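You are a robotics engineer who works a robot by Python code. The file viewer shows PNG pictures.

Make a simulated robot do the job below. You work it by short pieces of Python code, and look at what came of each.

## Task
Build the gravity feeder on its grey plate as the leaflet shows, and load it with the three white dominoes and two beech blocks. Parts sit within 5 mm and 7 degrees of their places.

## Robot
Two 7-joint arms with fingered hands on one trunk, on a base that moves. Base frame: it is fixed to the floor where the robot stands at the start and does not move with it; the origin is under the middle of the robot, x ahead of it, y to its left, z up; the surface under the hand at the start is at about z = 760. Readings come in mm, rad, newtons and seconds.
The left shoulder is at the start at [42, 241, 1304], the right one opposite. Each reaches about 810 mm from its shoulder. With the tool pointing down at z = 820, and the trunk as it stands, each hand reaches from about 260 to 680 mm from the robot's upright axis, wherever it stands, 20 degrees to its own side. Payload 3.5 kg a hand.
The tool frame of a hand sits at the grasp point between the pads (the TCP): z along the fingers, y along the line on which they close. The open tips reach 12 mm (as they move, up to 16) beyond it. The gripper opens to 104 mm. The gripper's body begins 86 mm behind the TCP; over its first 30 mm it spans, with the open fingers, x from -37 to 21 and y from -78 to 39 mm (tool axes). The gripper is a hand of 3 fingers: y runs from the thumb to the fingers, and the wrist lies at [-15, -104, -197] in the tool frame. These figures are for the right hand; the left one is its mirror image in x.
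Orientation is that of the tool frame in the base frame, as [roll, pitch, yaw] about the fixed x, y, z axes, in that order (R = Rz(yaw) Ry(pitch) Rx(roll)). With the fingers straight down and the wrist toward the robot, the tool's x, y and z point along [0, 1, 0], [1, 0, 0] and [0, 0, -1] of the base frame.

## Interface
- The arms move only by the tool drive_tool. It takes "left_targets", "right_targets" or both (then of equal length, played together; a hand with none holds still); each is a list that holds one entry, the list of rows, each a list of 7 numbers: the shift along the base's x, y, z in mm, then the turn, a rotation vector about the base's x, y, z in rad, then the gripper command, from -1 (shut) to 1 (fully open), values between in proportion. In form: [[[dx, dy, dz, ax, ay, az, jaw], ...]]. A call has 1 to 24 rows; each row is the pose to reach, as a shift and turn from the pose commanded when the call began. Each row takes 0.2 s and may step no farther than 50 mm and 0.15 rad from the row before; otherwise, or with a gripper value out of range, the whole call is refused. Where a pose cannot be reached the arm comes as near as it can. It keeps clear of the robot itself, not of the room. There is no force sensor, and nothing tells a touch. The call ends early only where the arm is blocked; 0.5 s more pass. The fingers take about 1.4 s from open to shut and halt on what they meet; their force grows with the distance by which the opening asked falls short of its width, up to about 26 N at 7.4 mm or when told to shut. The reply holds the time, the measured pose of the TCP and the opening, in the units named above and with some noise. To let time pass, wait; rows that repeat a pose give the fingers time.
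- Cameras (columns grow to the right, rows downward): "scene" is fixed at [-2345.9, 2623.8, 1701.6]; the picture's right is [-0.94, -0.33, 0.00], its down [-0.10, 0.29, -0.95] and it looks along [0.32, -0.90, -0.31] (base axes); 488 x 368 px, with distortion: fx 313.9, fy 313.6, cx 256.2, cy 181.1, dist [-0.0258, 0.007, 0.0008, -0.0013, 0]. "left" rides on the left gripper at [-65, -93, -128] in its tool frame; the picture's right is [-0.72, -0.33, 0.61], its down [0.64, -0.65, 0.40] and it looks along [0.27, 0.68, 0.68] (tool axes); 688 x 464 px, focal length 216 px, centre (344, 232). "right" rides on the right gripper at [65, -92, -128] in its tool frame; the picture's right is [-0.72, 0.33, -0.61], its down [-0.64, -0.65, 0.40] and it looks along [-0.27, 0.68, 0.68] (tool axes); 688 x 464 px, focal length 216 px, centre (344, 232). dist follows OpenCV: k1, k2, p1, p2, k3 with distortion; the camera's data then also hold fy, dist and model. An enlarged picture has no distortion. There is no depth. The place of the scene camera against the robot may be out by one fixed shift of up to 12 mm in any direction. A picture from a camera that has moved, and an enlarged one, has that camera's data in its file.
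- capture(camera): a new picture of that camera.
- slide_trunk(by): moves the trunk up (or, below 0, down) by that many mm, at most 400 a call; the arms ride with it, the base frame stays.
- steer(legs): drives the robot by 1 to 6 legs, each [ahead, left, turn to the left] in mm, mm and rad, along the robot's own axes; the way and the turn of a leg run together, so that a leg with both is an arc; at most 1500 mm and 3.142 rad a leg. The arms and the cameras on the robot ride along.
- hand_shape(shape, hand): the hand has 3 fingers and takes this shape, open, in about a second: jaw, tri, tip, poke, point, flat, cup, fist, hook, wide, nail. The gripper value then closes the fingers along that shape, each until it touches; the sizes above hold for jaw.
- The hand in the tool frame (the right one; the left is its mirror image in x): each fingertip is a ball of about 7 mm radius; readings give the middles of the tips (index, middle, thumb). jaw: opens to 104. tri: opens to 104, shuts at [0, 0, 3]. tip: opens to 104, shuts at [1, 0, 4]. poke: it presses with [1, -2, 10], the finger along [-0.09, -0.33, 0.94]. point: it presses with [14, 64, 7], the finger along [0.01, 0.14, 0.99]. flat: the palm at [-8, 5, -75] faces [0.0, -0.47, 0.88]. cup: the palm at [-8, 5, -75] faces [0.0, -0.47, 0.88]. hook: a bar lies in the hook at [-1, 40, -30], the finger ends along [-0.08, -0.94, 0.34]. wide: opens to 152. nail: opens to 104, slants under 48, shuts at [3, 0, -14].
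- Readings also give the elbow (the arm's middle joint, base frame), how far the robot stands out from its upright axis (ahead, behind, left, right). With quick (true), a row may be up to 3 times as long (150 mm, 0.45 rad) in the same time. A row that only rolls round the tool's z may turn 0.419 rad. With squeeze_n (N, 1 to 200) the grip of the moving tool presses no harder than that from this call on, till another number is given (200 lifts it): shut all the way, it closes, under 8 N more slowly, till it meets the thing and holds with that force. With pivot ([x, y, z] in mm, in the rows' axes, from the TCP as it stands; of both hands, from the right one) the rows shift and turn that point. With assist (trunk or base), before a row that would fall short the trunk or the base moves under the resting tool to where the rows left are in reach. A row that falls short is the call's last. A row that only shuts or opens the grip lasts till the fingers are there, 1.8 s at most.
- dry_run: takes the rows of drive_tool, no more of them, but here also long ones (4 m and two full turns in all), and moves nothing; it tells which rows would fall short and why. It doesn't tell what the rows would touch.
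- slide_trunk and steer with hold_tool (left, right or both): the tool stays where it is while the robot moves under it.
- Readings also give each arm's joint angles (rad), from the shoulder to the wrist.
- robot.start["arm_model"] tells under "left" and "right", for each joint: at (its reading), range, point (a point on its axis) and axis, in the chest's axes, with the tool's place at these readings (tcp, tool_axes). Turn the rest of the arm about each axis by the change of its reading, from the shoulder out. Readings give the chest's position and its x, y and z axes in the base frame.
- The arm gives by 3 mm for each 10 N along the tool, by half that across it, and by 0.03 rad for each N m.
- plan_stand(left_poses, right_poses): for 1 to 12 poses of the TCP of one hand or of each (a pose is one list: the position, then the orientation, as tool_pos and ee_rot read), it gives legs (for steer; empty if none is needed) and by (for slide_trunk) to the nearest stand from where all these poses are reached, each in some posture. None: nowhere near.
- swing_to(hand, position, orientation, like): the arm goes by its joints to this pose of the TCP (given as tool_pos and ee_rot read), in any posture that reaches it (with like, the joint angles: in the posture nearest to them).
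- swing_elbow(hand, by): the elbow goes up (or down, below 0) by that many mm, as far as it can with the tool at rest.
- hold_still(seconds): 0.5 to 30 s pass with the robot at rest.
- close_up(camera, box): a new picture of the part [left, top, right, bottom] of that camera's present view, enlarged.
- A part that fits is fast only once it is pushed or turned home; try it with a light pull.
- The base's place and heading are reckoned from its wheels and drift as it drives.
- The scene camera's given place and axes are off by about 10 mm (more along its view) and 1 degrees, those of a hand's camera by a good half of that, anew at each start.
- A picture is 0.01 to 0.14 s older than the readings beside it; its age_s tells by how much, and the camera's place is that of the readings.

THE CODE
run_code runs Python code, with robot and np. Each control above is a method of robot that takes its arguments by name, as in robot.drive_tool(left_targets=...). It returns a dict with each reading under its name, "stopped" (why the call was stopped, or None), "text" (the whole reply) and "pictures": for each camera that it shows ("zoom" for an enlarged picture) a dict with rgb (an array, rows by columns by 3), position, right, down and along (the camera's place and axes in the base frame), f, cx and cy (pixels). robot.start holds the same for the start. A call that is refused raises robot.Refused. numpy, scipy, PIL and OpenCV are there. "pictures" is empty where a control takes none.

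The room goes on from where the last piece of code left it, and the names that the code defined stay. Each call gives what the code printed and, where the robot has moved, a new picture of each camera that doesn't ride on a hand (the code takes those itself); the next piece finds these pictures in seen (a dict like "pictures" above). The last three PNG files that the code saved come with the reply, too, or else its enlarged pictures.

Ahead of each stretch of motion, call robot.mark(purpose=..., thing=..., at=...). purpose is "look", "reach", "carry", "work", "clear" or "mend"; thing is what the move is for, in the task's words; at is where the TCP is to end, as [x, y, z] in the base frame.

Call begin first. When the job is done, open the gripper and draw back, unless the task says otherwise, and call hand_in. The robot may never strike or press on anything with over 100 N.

Request:
begin()

```text
The code runs in /workdir/runs/start0.
time_s: 0.0
left_tool_pos: [367.9, 181.5, 1033.5]
left_ee_rot: [-3.14, 0.0, 1.571]
left_gripper_width: 103.5
left_shape: jaw
left_fingertips: [[-5.5, 58.2, 4.0], [11.2, 59.3, 3.4], [-0.4, -59.2, 1.8]]
left_joint angles: [0.229, 0.25, -0.326, 2.508, 0.065, -1.974, 0.429]
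left_elbow: [119.8, 307.5, 1017.9]
right_tool_pos: [534.8, -188.3, 1040.5]
right_ee_rot: [-3.141, 0.001, 1.571]
right_gripper_width: 103.5
right_shape: jaw
right_fingertips: [[5.7, 57.8, 2.8], [-10.9, 58.8, 3.9], [-0.1, -59.3, 1.5]]
right_joint angles: [1.058, 0.698, -1.035, 1.848, 0.654, -1.436, 0.955]
right_elbow: [257.1, -414.4, 1181.4]
trunk travel left (down, up): [-399.0, 355.0]
robot x, y, heading: [-3.6, 1.5, -0.003]
stands out: [611.0, 240.0, 369.0, 490.0]
chest position: [23.2, 0.4, 1304.6]
chest axes: [[0.9981, 0.0, -0.062], [0.0, 1.0, 0.0], [0.062, 0.0, 0.9981]]
at 0 s; pictures: scene
```

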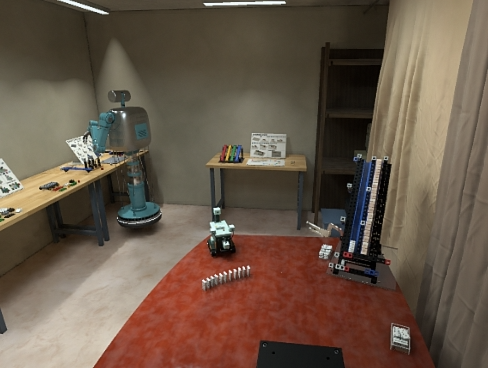

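```python
from PIL import Image
import cv2, json
def save(p,name,s=1):
    im=Image.fromarray(p['rgb'].astype(np.uint8))
    if s!=1: im=im.resize((int(im.width*s),int(im.height*s)),Image.LANCZOS)
    im.save(name)
print(robot.start.keys())
L=robot.capture(camera='left'); R=robot.capture(camera='right')
print(L['text'])
pl=L['pictures']['left']; pr=R['pictures']['right']
print({k:v for k,v in pl.items() if k!='rgb'})
save(pl,'l.png',2); save(pr,'r.png',2)
z=robot.close_up(camera='scene',box=[0,110,160,230])
save(z['pictures']['zoom'],'z.png')
print(z['pictures']['zoom']['rgb'].shape)
```

```text
dict_keys(['stopped', 'text', 'time_s', 'left_tool_pos', 'left_ee_rot', 'left_gripper_width', 'left_shape', 'left_fingertips', 'left_joint angles', 'left_elbow', 'right_tool_pos', 'right_ee_rot', 'right_gripper_width', 'right_shape', 'right_fingertips', 'right_joint angles', 'right_elbow', 'trunk travel left (down, up)', 'robot x, y, heading', 'stands out', 'chest position', 'chest axes', 'pictures', 'arm_model'])
taken
{'position': array([ 274.8,  116.4, 1161.8]), 'right': array([-0.3276, -0.7176, -0.6146]), 'down': array([-0.6526,  0.6422, -0.402 ]), 'along': array([ 0.6832,  0.2695, -0.6787]), 'f': 215.7, 'cx': 344.0, 'cy': 232.0, 'age_s': 0.029}
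(372, 488, 3)
at 0 s; pictures: l.png, r.png, z.png
```

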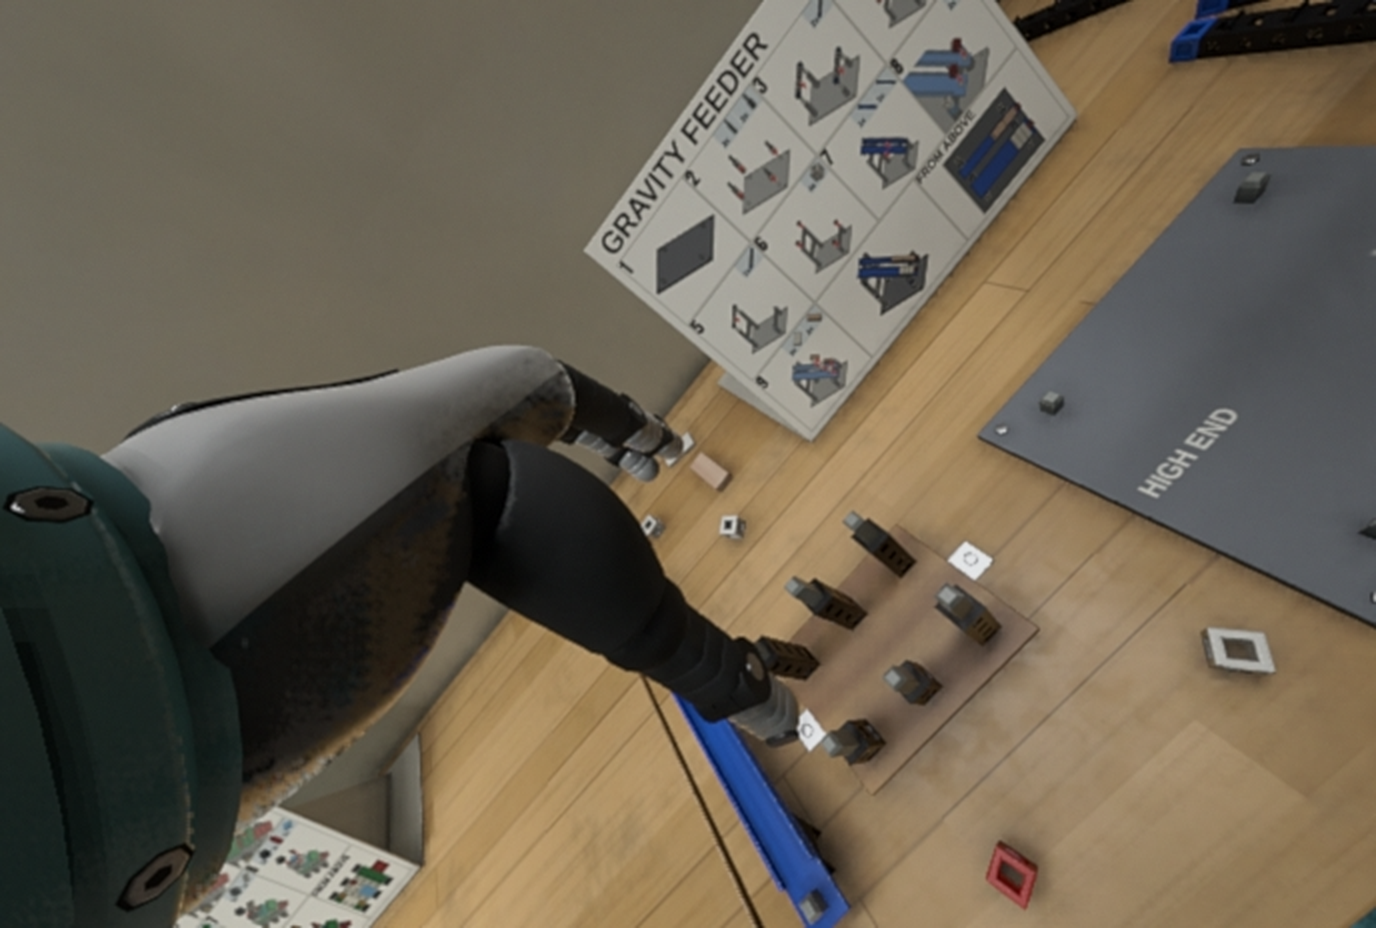

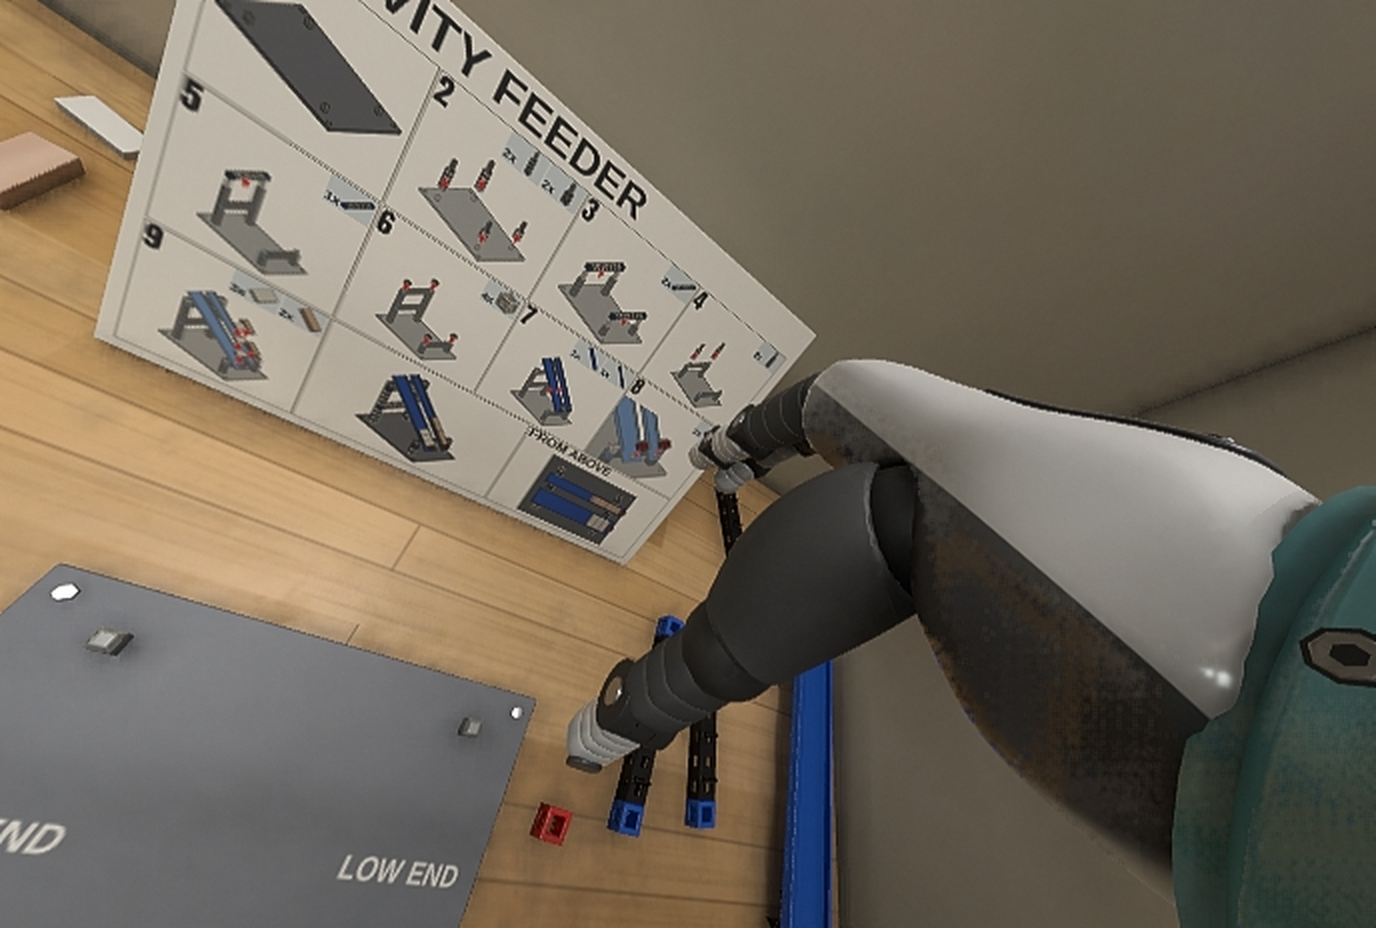

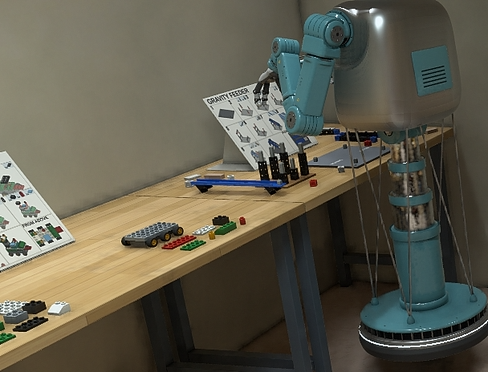

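```python
def zoom(cam,box,name=None,s=1):
    z=robot.close_up(camera=cam,box=[int(b) for b in box])['pictures']['zoom']
    if name: save(z,name,s)
    return z
a=zoom('right',[190,30,320,140],'a.png',2)
print({k:v for k,v in a.items() if k!='rgb'},a['rgb'].shape)
b=zoom('right',[260,110,400,220],'b.png',2)
c=zoom('right',[60,70,200,200],'c.png',2)
```

```text
{'position': array([ 442.7, -121.5, 1169.8]), 'right': array([ 0.3274, -0.7184,  0.6138]), 'down': array([-0.6529, -0.6415, -0.4027]), 'along': array([ 0.6831, -0.2689, -0.6791]), 'f': 910.0, 'cx': 719.4, 'cy': 852.1, 'age_s': 0.031} (464, 688, 3)
at 0 s; pictures: a.png, b.png, c.png
```

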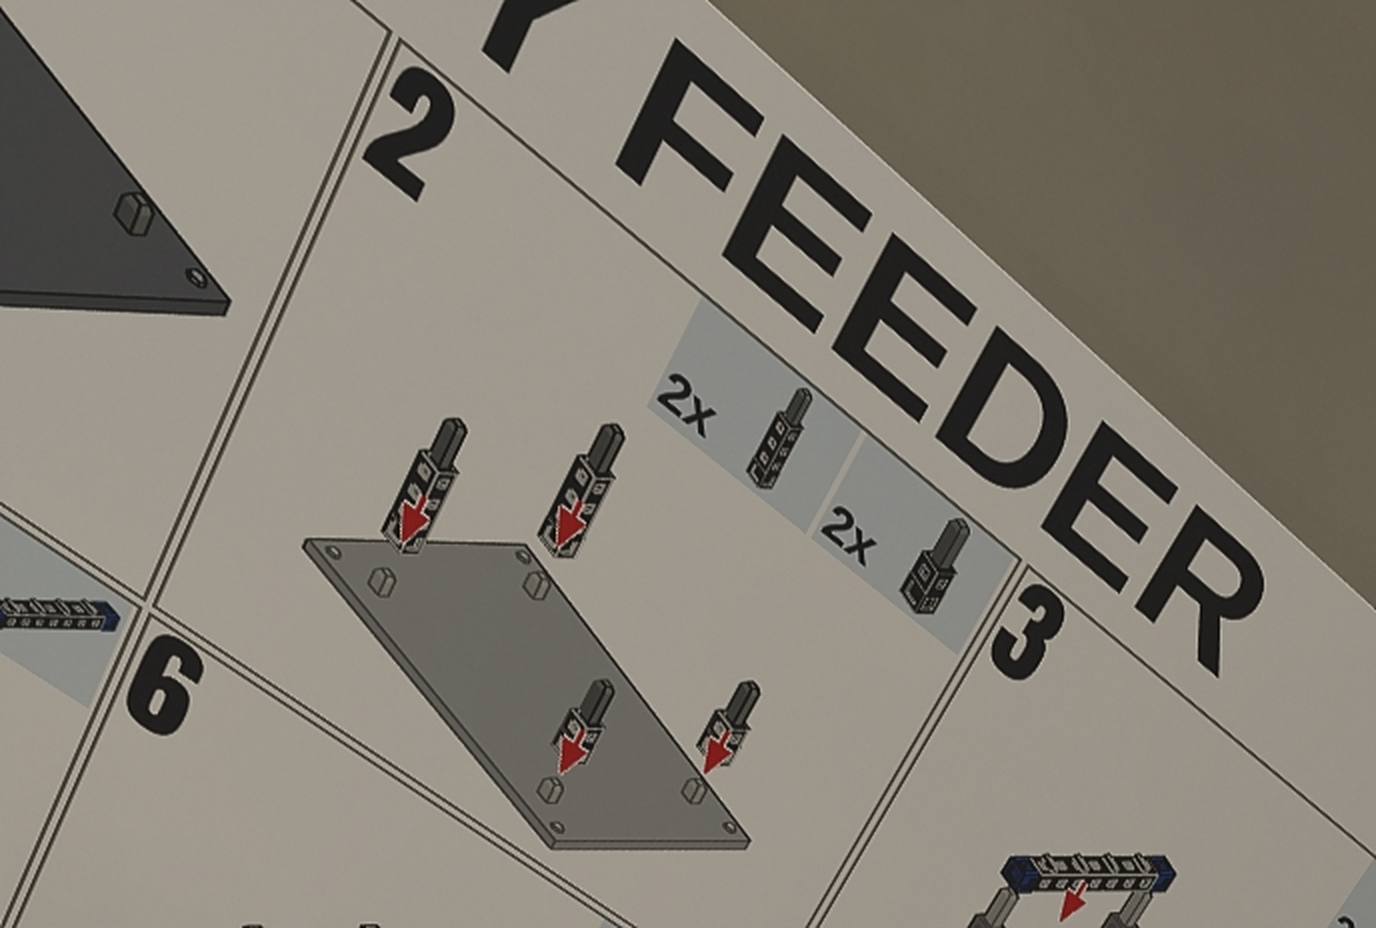

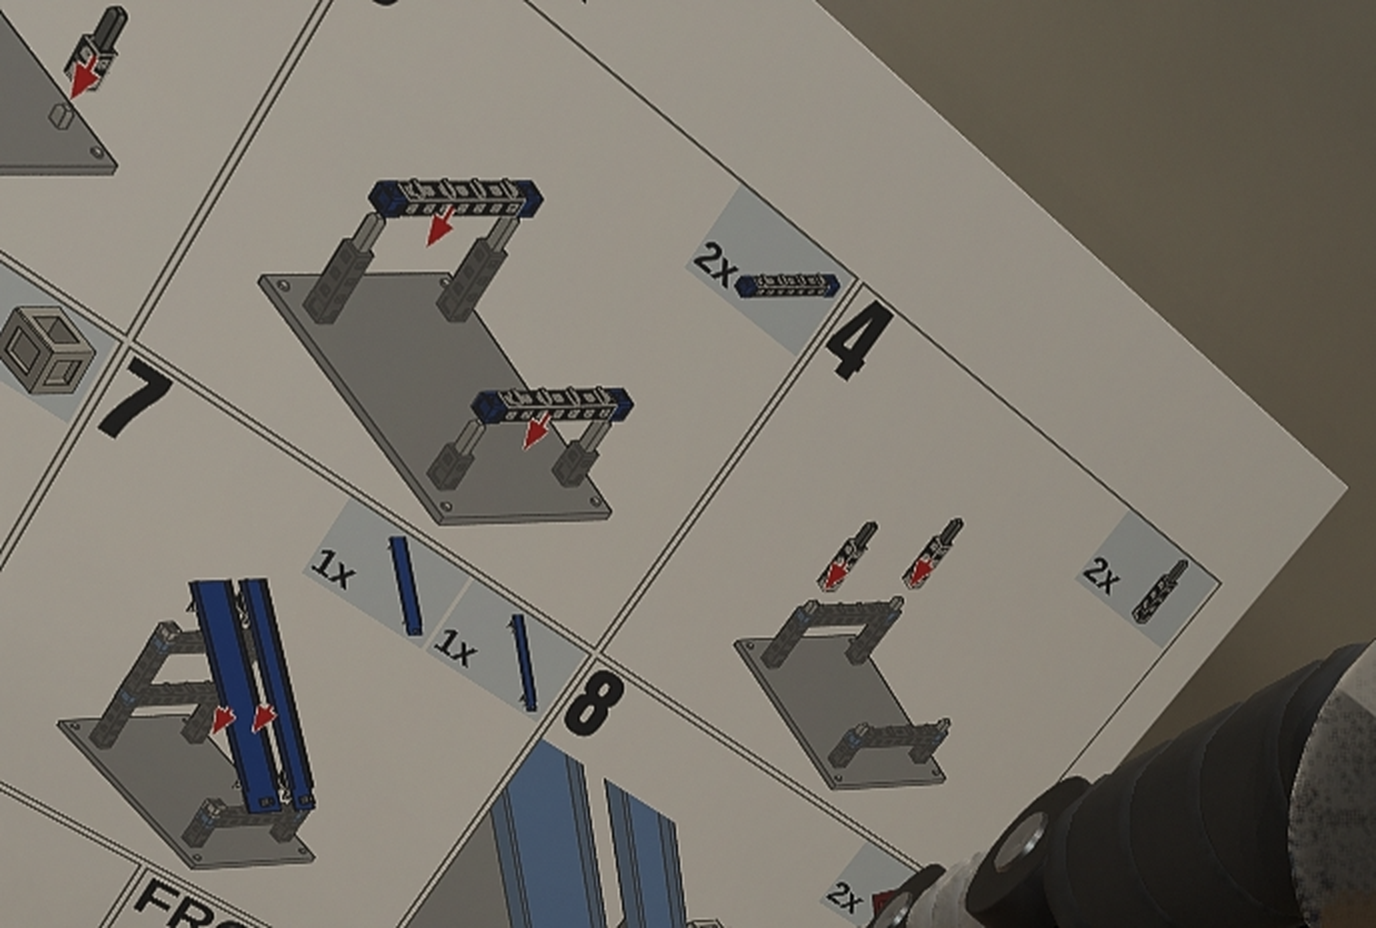

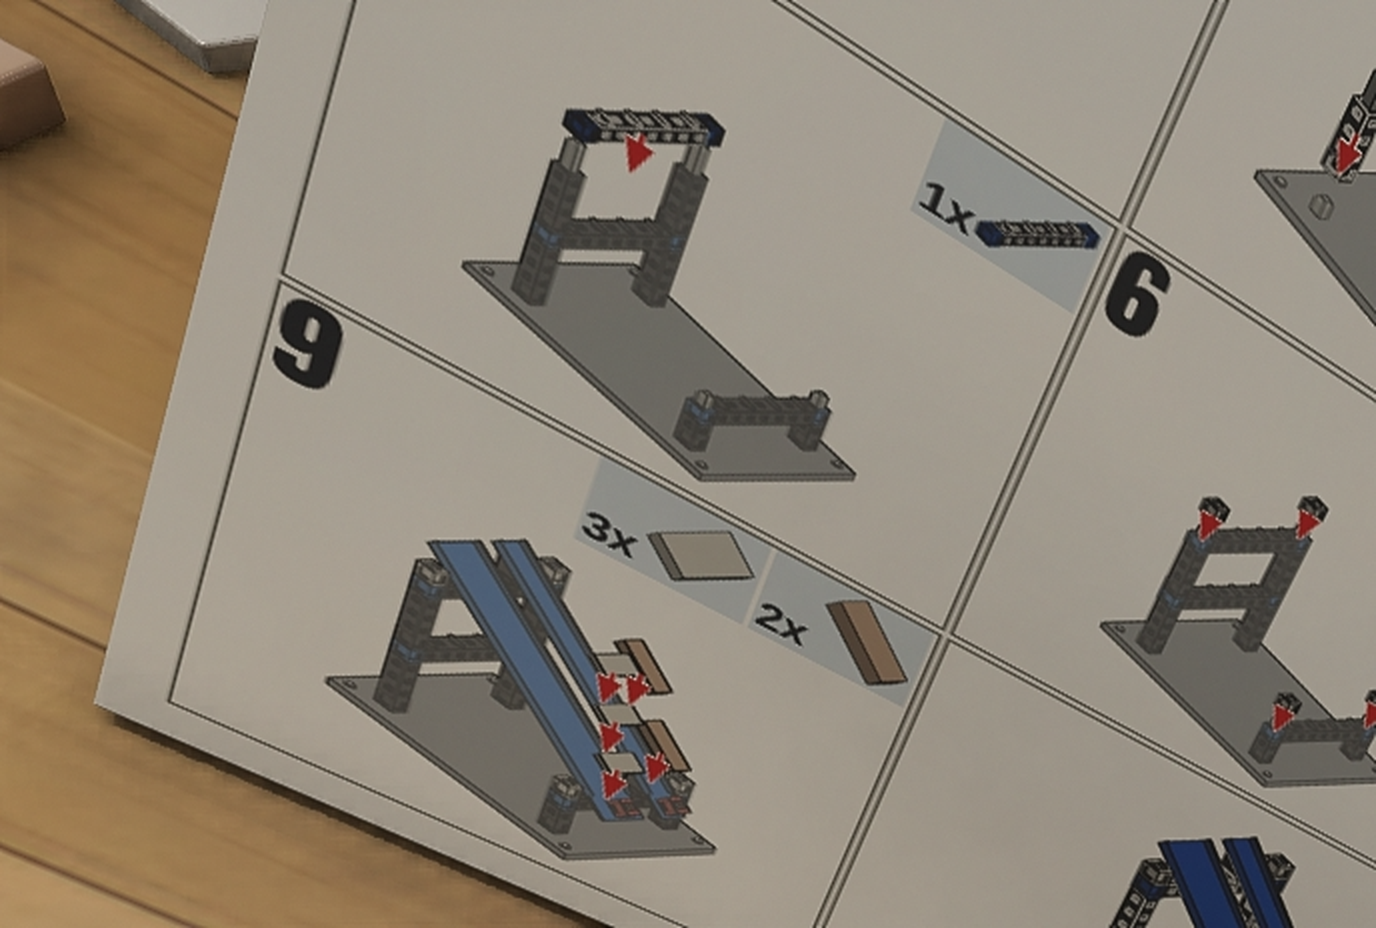

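```python
def ray(p,u,v):
    d=p['along']+p['right']*(u-p['cx'])/p['f']+p['down']*(v-p['cy'])/p['f']
    return np.array(p['position'],float),d/np.linalg.norm(d)
def onz(p,u,v,z):
    o,d=ray(p,u,v); return o+d*(z-o[2])/d[2]
def proj(p,X):
    X=np.asarray(X,float)-p['position']
    w=X@p['along']
    return np.stack([p['cx']+p['f']*(X@p['right'])/w,p['cy']+p['f']*(X@p['down'])/w],-1)
def tri(rays):
    A=np.zeros((3,3));b=np.zeros(3)
    for o,d in rays:
        M=np.eye(3)-np.outer(d,d);A+=M;b+=M@o
    X=np.linalg.solve(A,b)
    return X,[round(float(np.linalg.norm(np.cross(X-o,d))),2) for o,d in rays]
np.set_printoptions(precision=1,suppress=True)
BL,e=tri([ray(pr,95/2,335/2),ray(pl,812/2,440/2)]);print(BL,e)
BR,e=tri([ray(pr,625/2,565/2),ray(pl,1077/2,118/2)]);print(BR,e)
n9,e=tri([ray(pr,152/2,237/2),ray(pl,762/2,382/2)]);print(n9,e)
n2,e=tri([ray(pr,444/2,92/2),ray(pl,692/2,178/2)]);print(n2,e)
n3,e=tri([ray(pr,591/2,210/2),ray(pl,760/2,86/2)]);print(n3,e)
print(tri([ray(pr,65/2,592/2),ray(pl,1250/2,159/2)]))
print(tri([ray(pr,105/2,637/2),ray(pl,1256/2,180/2)]))
def mosaic(cam,O,ex,ey,W,H,res,zf=5.5,base=None):
    # orthographic picture of plane O+ex*i+ey*j  (mm), from close-ups
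    if base is None: base=robot.capture(camera=cam)['pictures'][cam]
    I,J=np.meshgrid(np.arange(int(W/res))*res,np.arange(int(H/res))*res)
    X=O+I[...,None]*ex+J[...,None]*ey
    uv=proj(base,X); front=((X-base['position'])@base['along'])>1
    h,w=base['rgb'].shape[:2]
    ok=front&(uv[...,0]>=0)&(uv[...,0]<w)&(uv[...,1]>=0)&(uv[...,1]<h)
    out=np.zeros(X.shape,np.uint8); done=~ok
    bw,bh=int(w/zf),int(h/zf)
    if not ok.any(): return out
    u0,v0=uv[ok].min(0);u1,v1=uv[ok].max(0)
    for v in np.arange(v0-2,v1,bh-6):
        for u in np.arange(u0-2,u1,bw-6):
            uu=int(np.clip(u,0,w-bw));vv=int(np.clip(v,0,h-bh))
            m=(~done)&(uv[...,0]>=uu)&(uv[...,0]<uu+bw)&(uv[...,1]>=vv)&(uv[...,1]<vv+bh)
            if not m.any(): continue
            z=zoom(cam,[uu,vv,uu+bw,vv+bh])
            q=proj(z,X).astype(np.float32)
            m=(~done)&(q[...,0]>=1)&(q[...,0]<z['rgb'].shape[1]-2)&(q[...,1]>=1)&(q[...,1]<z['rgb'].shape[0]-2)
            r=cv2.remap(z['rgb'].astype(np.uint8),q[...,0],q[...,1],cv2.INTER_CUBIC)
            out[m]=r[m];done|=m
    return out
ex=(BR-BL)/np.linalg.norm(BR-BL); up=(n2+n3)/2-BL; up-=ex*(up@ex); up/=np.linalg.norm(up)
print(ex,up*100,np.linalg.norm(BR-BL))
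leaf=mosaic('right',BL+up*330-ex*10,ex,-up,470,340,0.16)
Image.fromarray(leaf).resize((1468,1062)).save('a.png')
```

```text
[560.4 129.3 782.5] [0.74, 0.74]
[ 665.6 -266.6  771.2] [0.09, 0.09]
[603.  126.9 852.3] [0.24, 0.24]
[710.3  52.7 998.4] [0.13, 0.13]
[736.  -41.9 997.8] [0.81, 0.81]
(array([420.8, -62.8, 962.7]), [26.67, 26.67])
(array([419., -72., 943.]), [23.39, 23.39])
[ 0.3 -1.  -0. ] [48.5 10.4 86.8] 409.76389451720064
at 0 s; pictures: a.png
```

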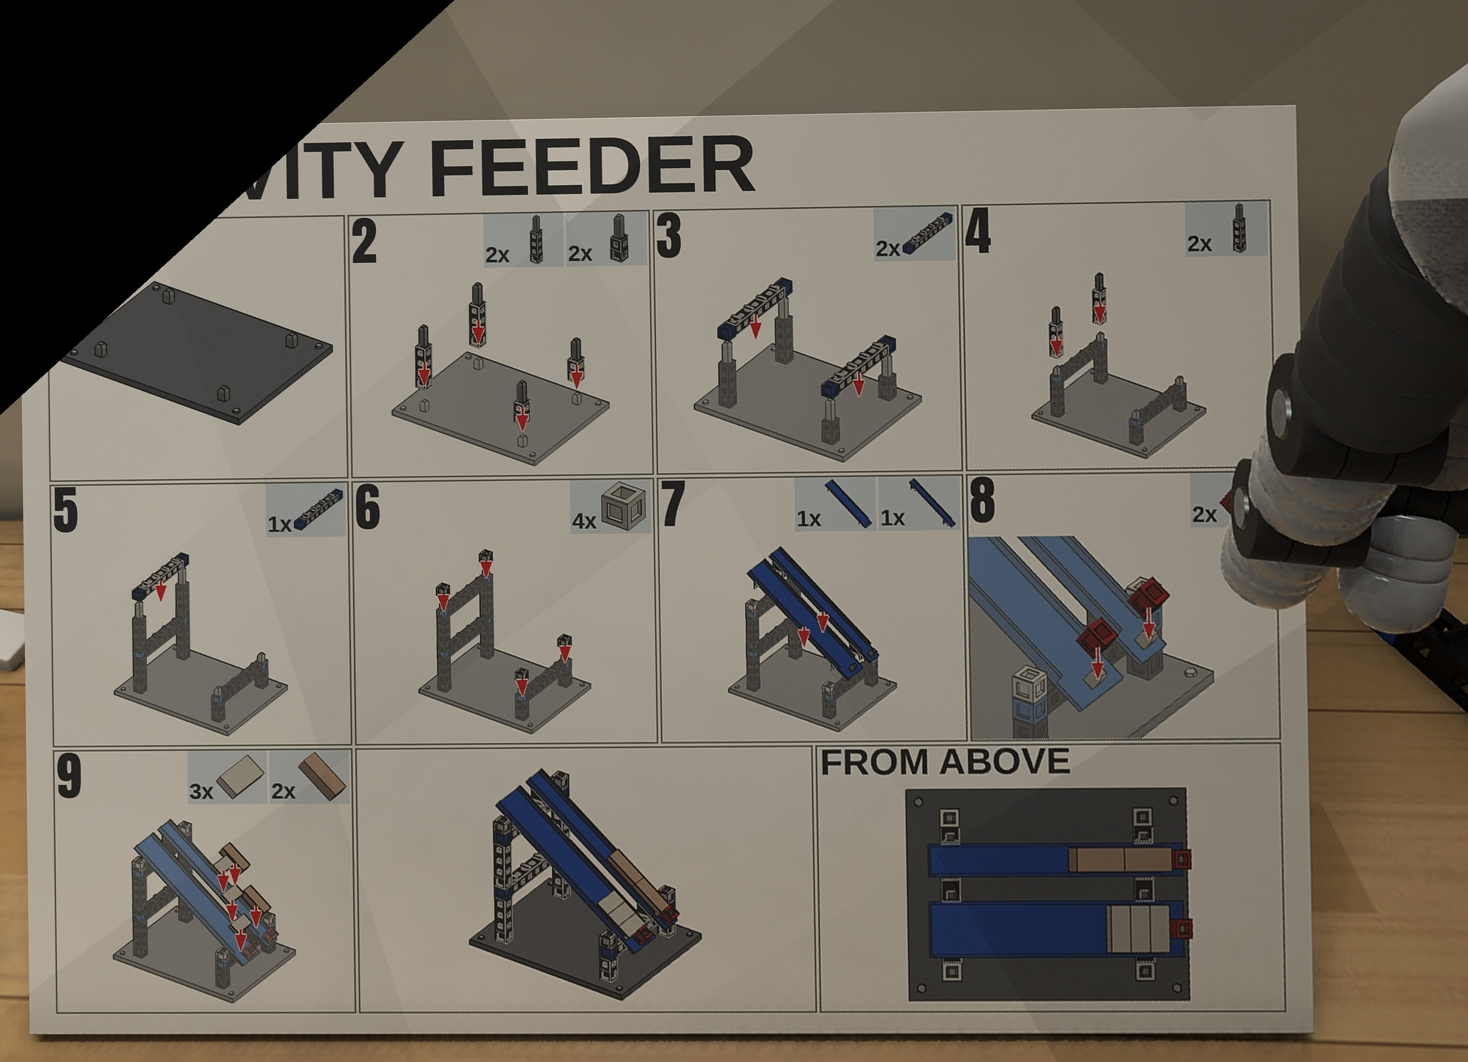

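```python
im=Image.fromarray(leaf); print(im.size)
k=im.width/1468
def crop(im,b,k,name,w=1400):
    c=im.crop([int(x*k) for x in b]); c=c.resize((w,int(w*c.height/c.width)),Image.LANCZOS)
    a=np.array(c).astype(float); a=np.clip((a/190)**0.75*255,0,255); Image.fromarray(a.astype(np.uint8)).save(name)
crop(im,[820,745,1290,1020],k,'a.png')
crop(im,[660,470,1290,750],k,'b.png')
crop(im,[50,745,820,1020],k,'c.png',1600)
```

```text
(2937, 2125)
at 0 s; pictures: a.png, b.png, c.png
```

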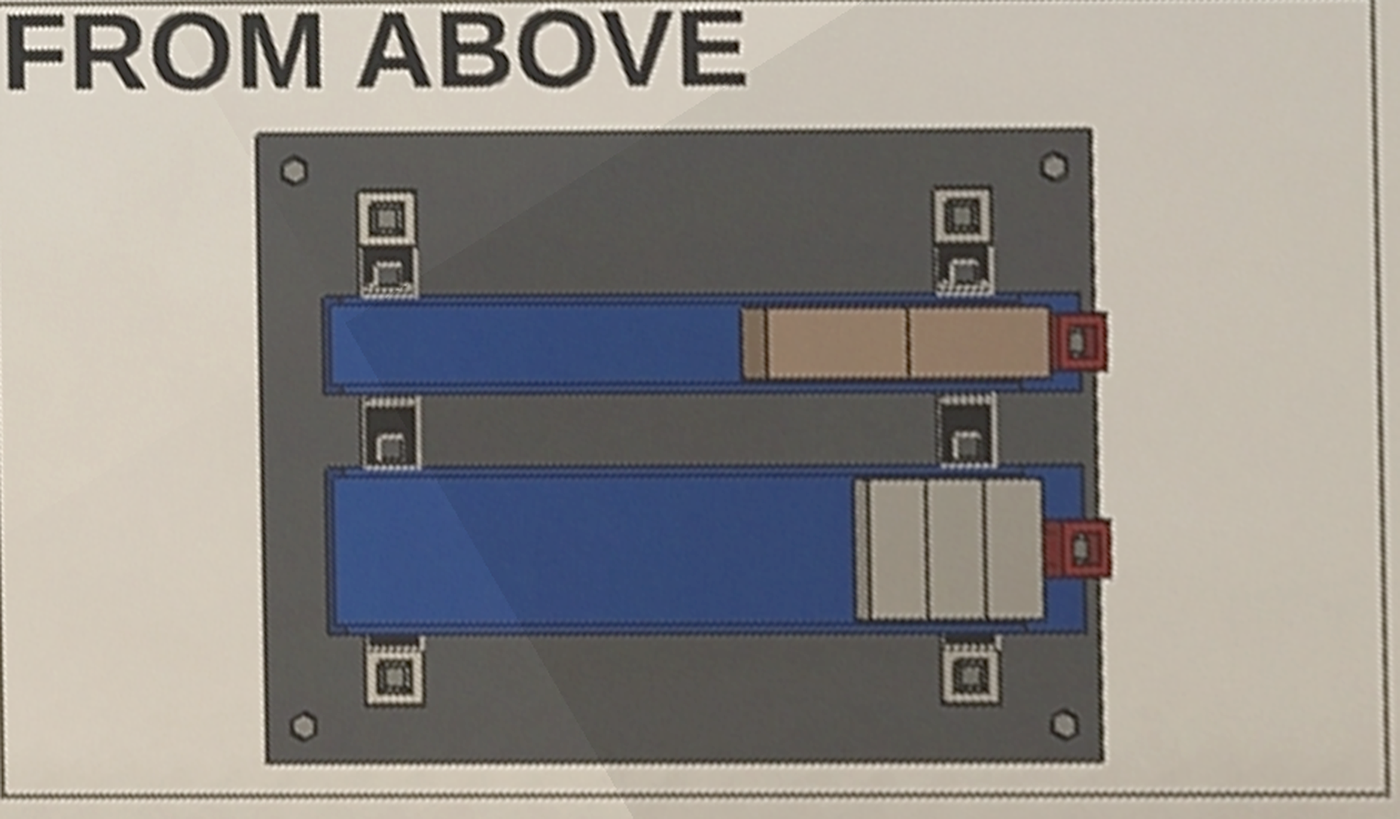

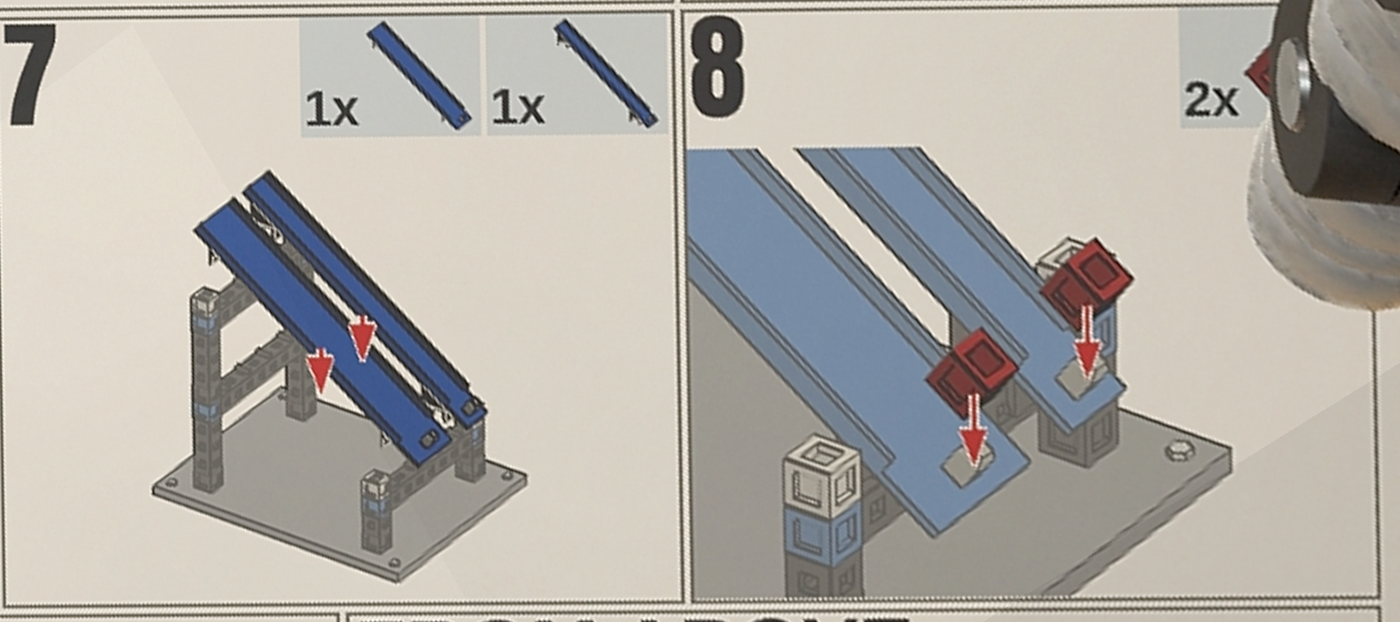

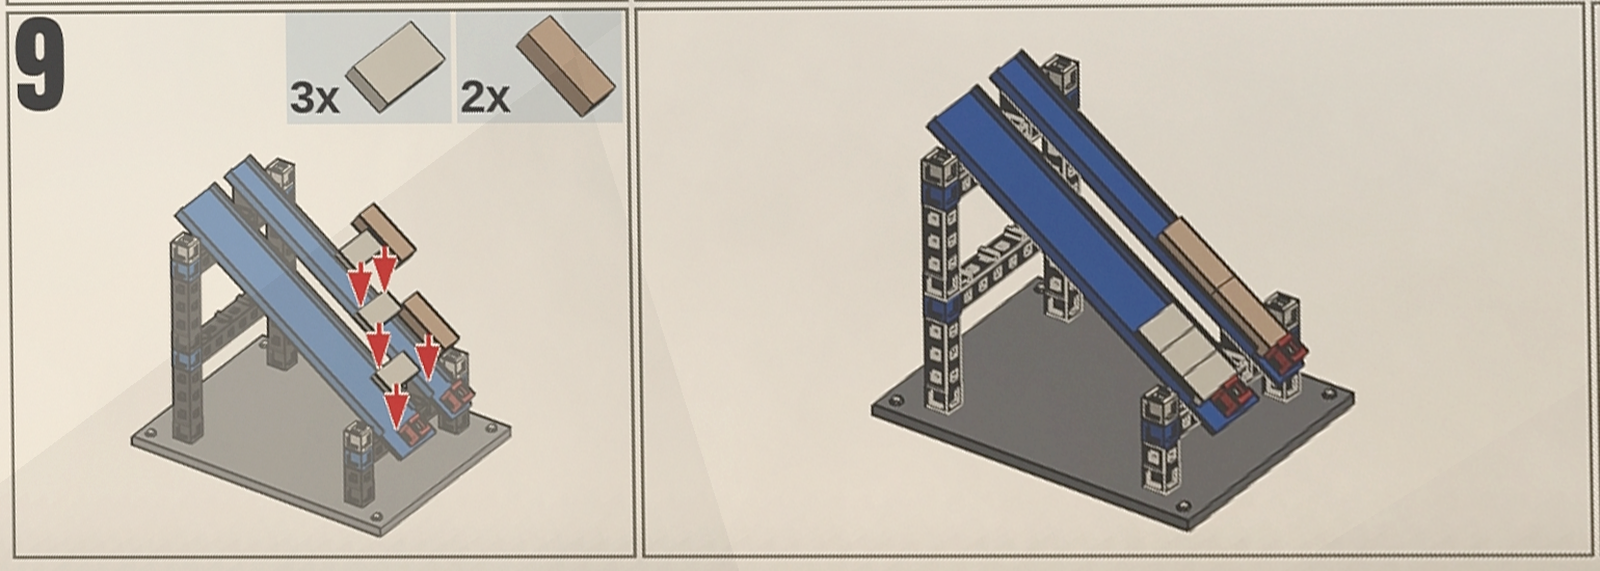

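```python
def topmap(cam,x0,x1,y0,y1,z,res,zf=3,grid=50,base=None):
    m=mosaic(cam,np.array([x1,y1,z],float),np.array([0,-1.,0]),np.array([-1.,0,0]),y1-y0,x1-x0,res,zf,base)
    m=np.clip((m/255.)**0.75*255,0,255).astype(np.uint8).copy()
    if grid:
        for x in np.arange(np.ceil(x0/grid)*grid,x1,grid):
            v=int((x1-x)/res); cv2.line(m,(0,v),(12,v),(0,255,0),1); cv2.putText(m,str(int(x)),(14,v+4),0,0.4,(0,255,0),1)
            for y in np.arange(np.ceil(y0/grid)*grid,y1,grid):
                u=int((y1-y)/res); cv2.drawMarker(m,(u,v),(0,255,0),cv2.MARKER_CROSS,6,1)
        for y in np.arange(np.ceil(y0/grid)*grid,y1,grid):
            u=int((y1-y)/res); cv2.putText(m,str(int(y)),(u-14,12),0,0.4,(0,255,0),1)
    return m
mL=topmap('left',150,900,-500,700,760,0.75); Image.fromarray(mL).save('a.png')
mR=topmap('right',150,900,-800,400,760,0.75); Image.fromarray(mR).save('b.png')
z=zoom('scene',[30,130,110,200],'c.png',3)
```

```text
at 0 s; pictures: a.png, b.png, c.png
```

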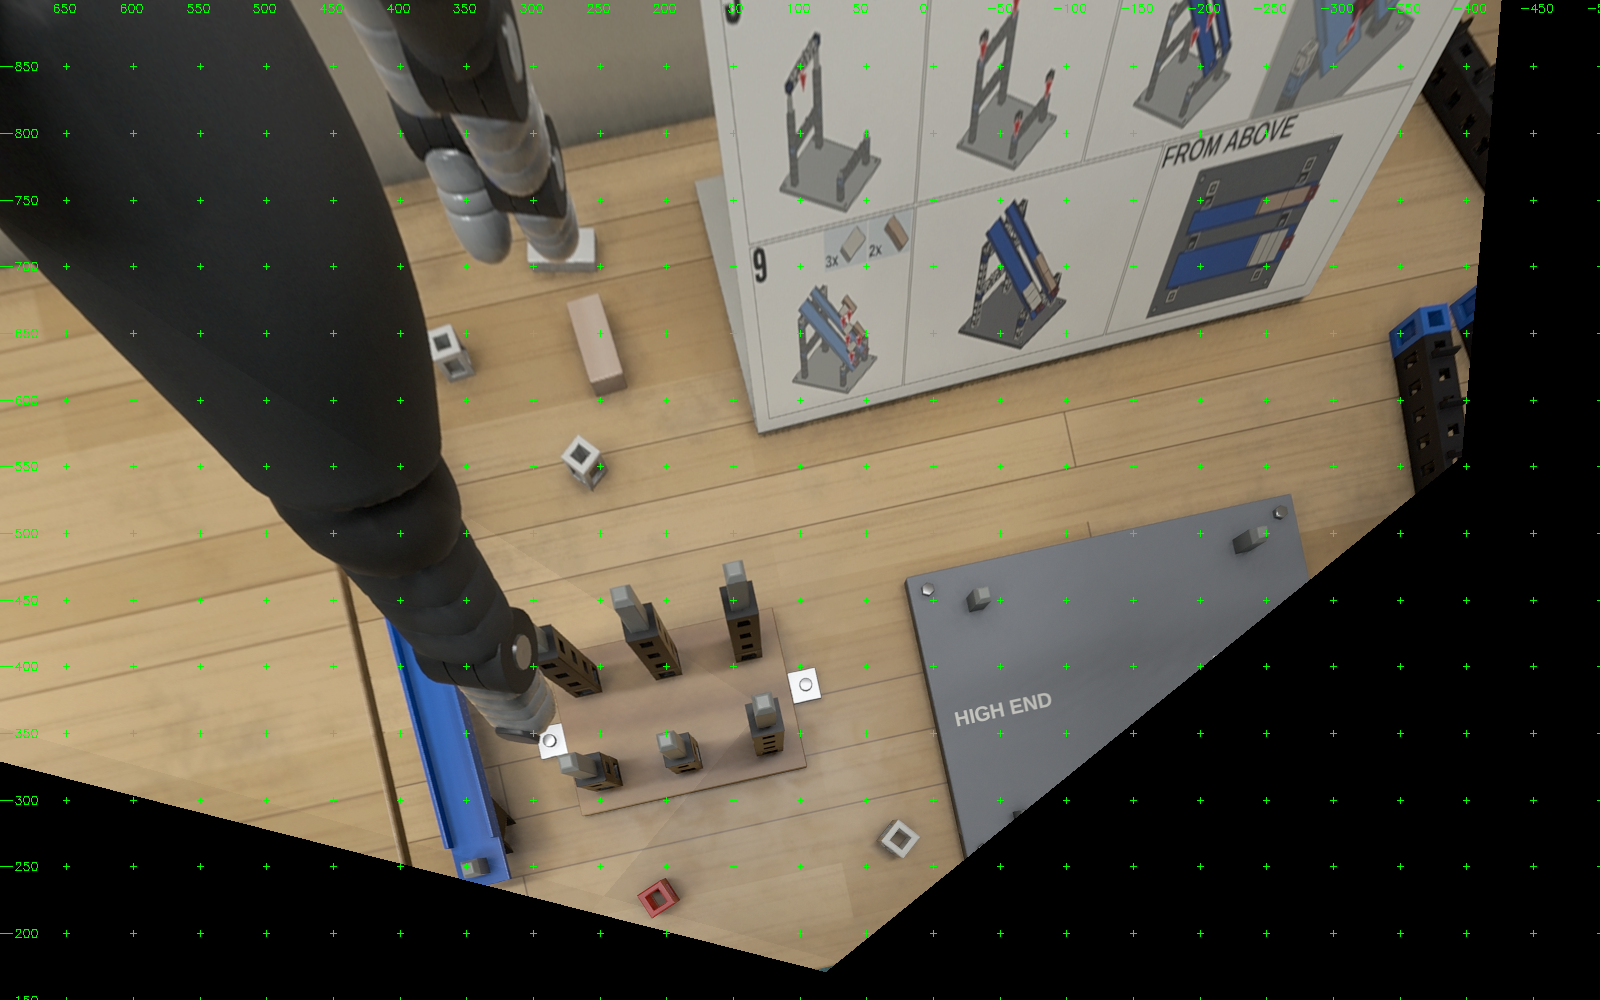

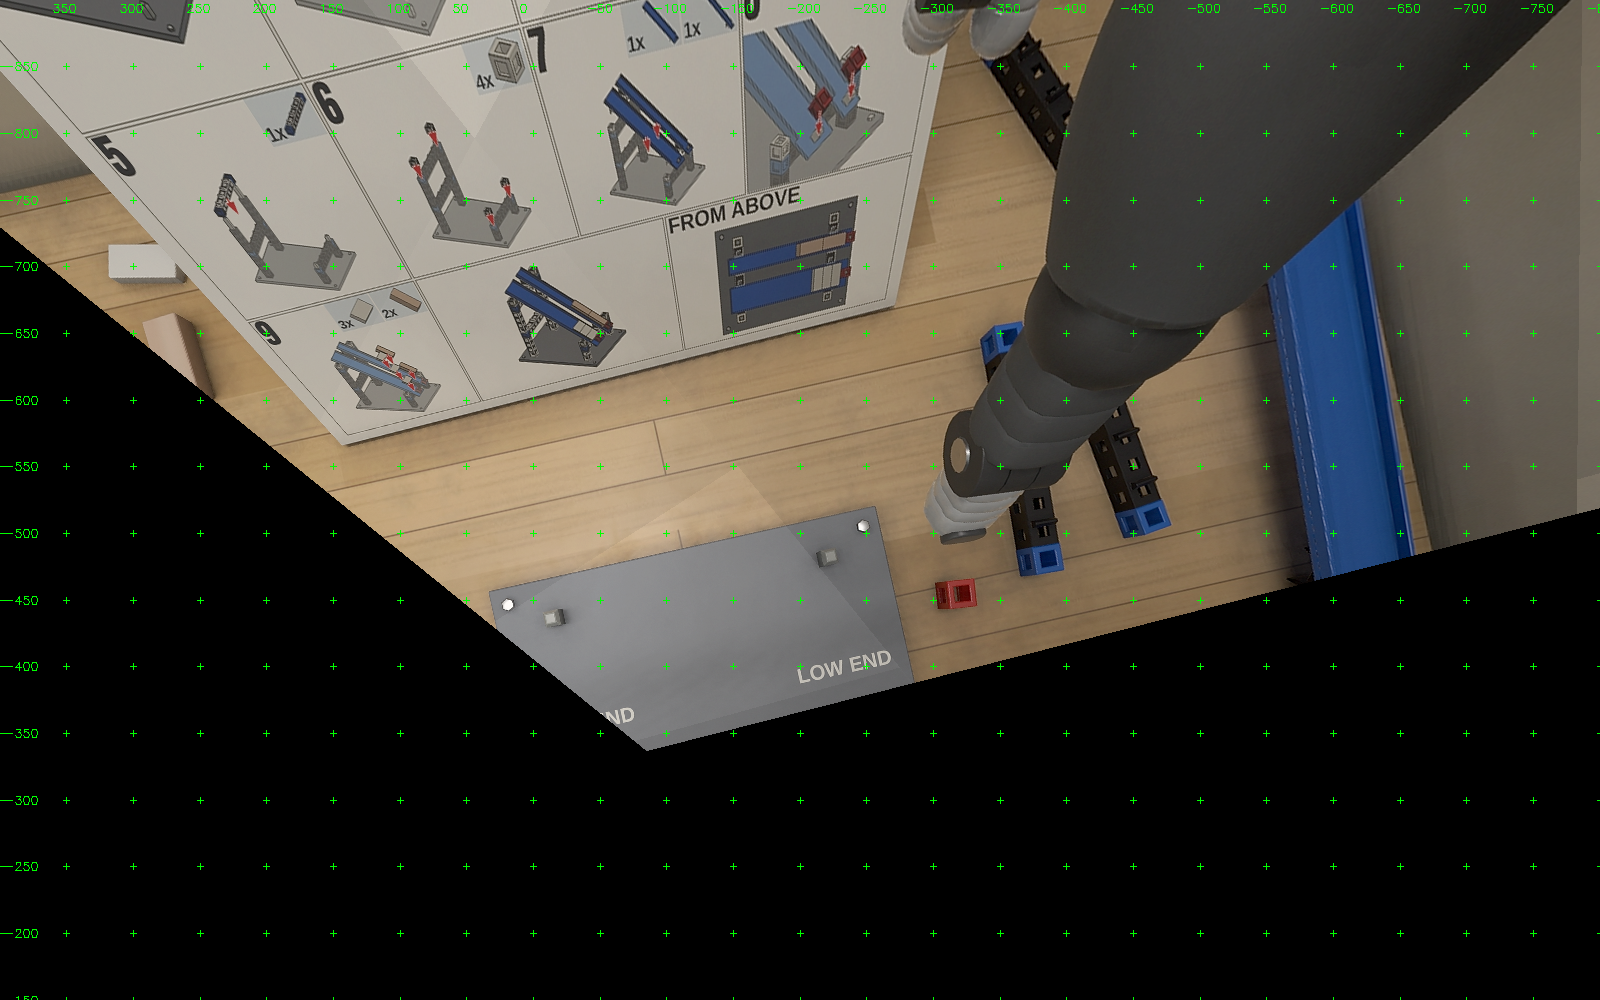

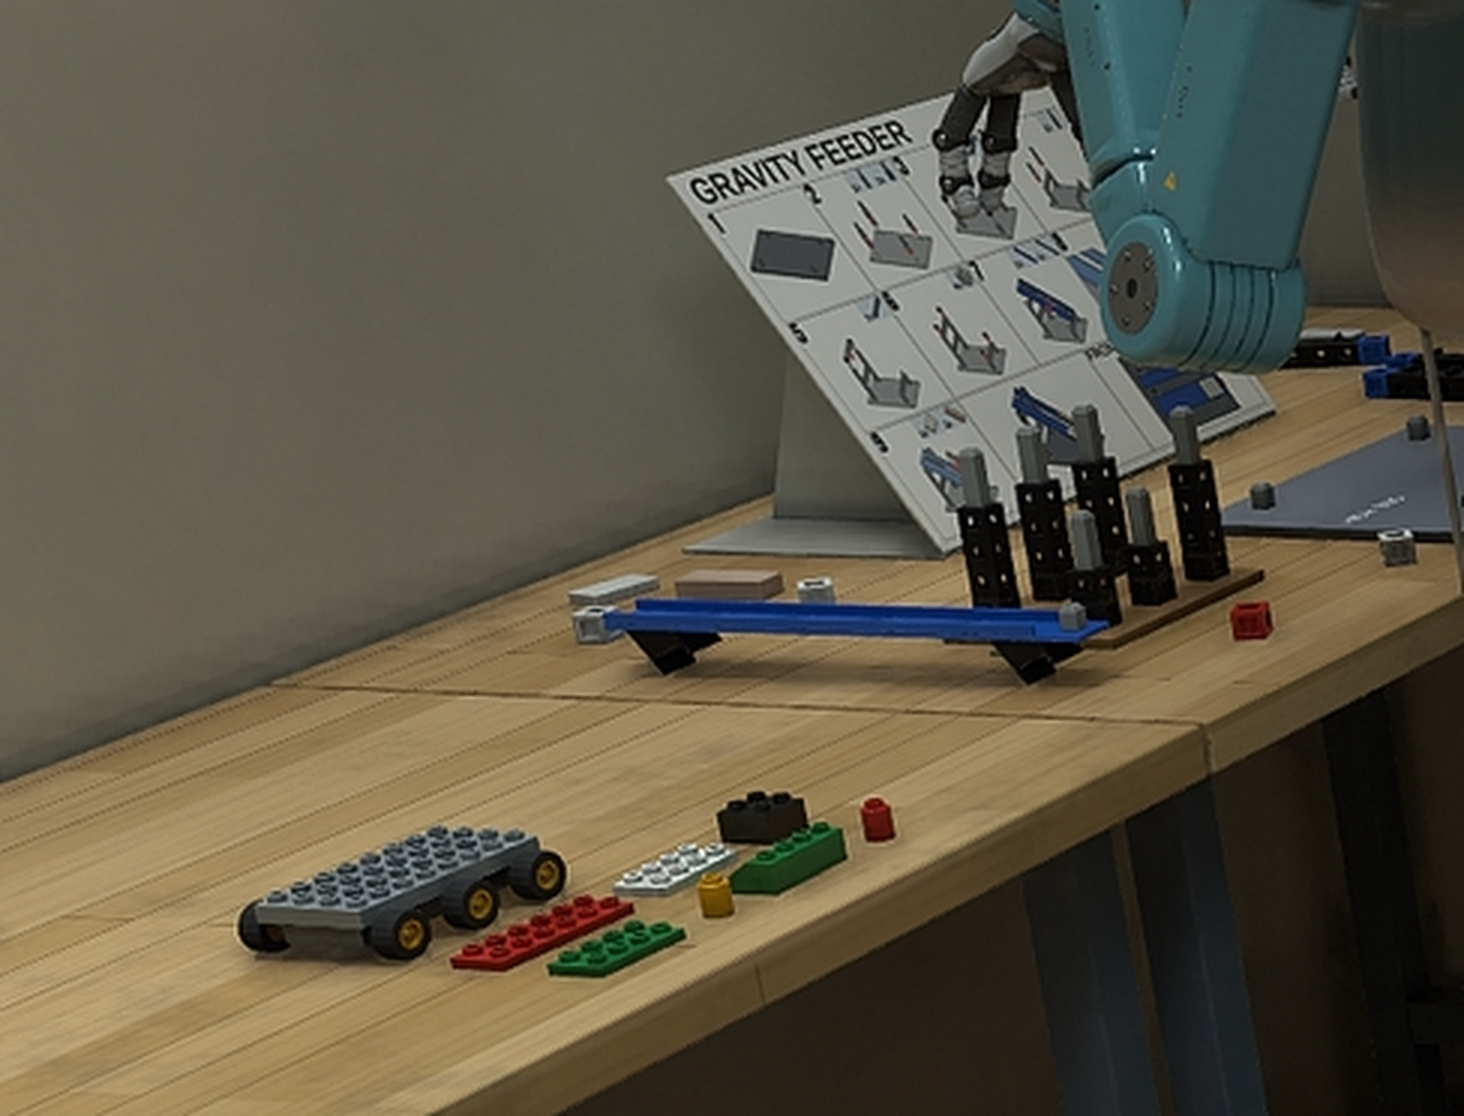

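```python
def g(p,name,s=2,gam=0.6):
    a=np.clip((p['rgb']/255.)**gam*255,0,255).astype(np.uint8)
    im=Image.fromarray(a); im.resize((int(im.width*s),int(im.height*s)),Image.LANCZOS).save(name)
a=zoom('left',[370,250,520,400]);g(a,'a.png')
b=zoom('left',[330,350,470,464]);g(b,'b.png')
c=zoom('right',[255,350,420,464]);g(c,'c.png')
```

```text
at 0 s; pictures: a.png, b.png, c.png
```

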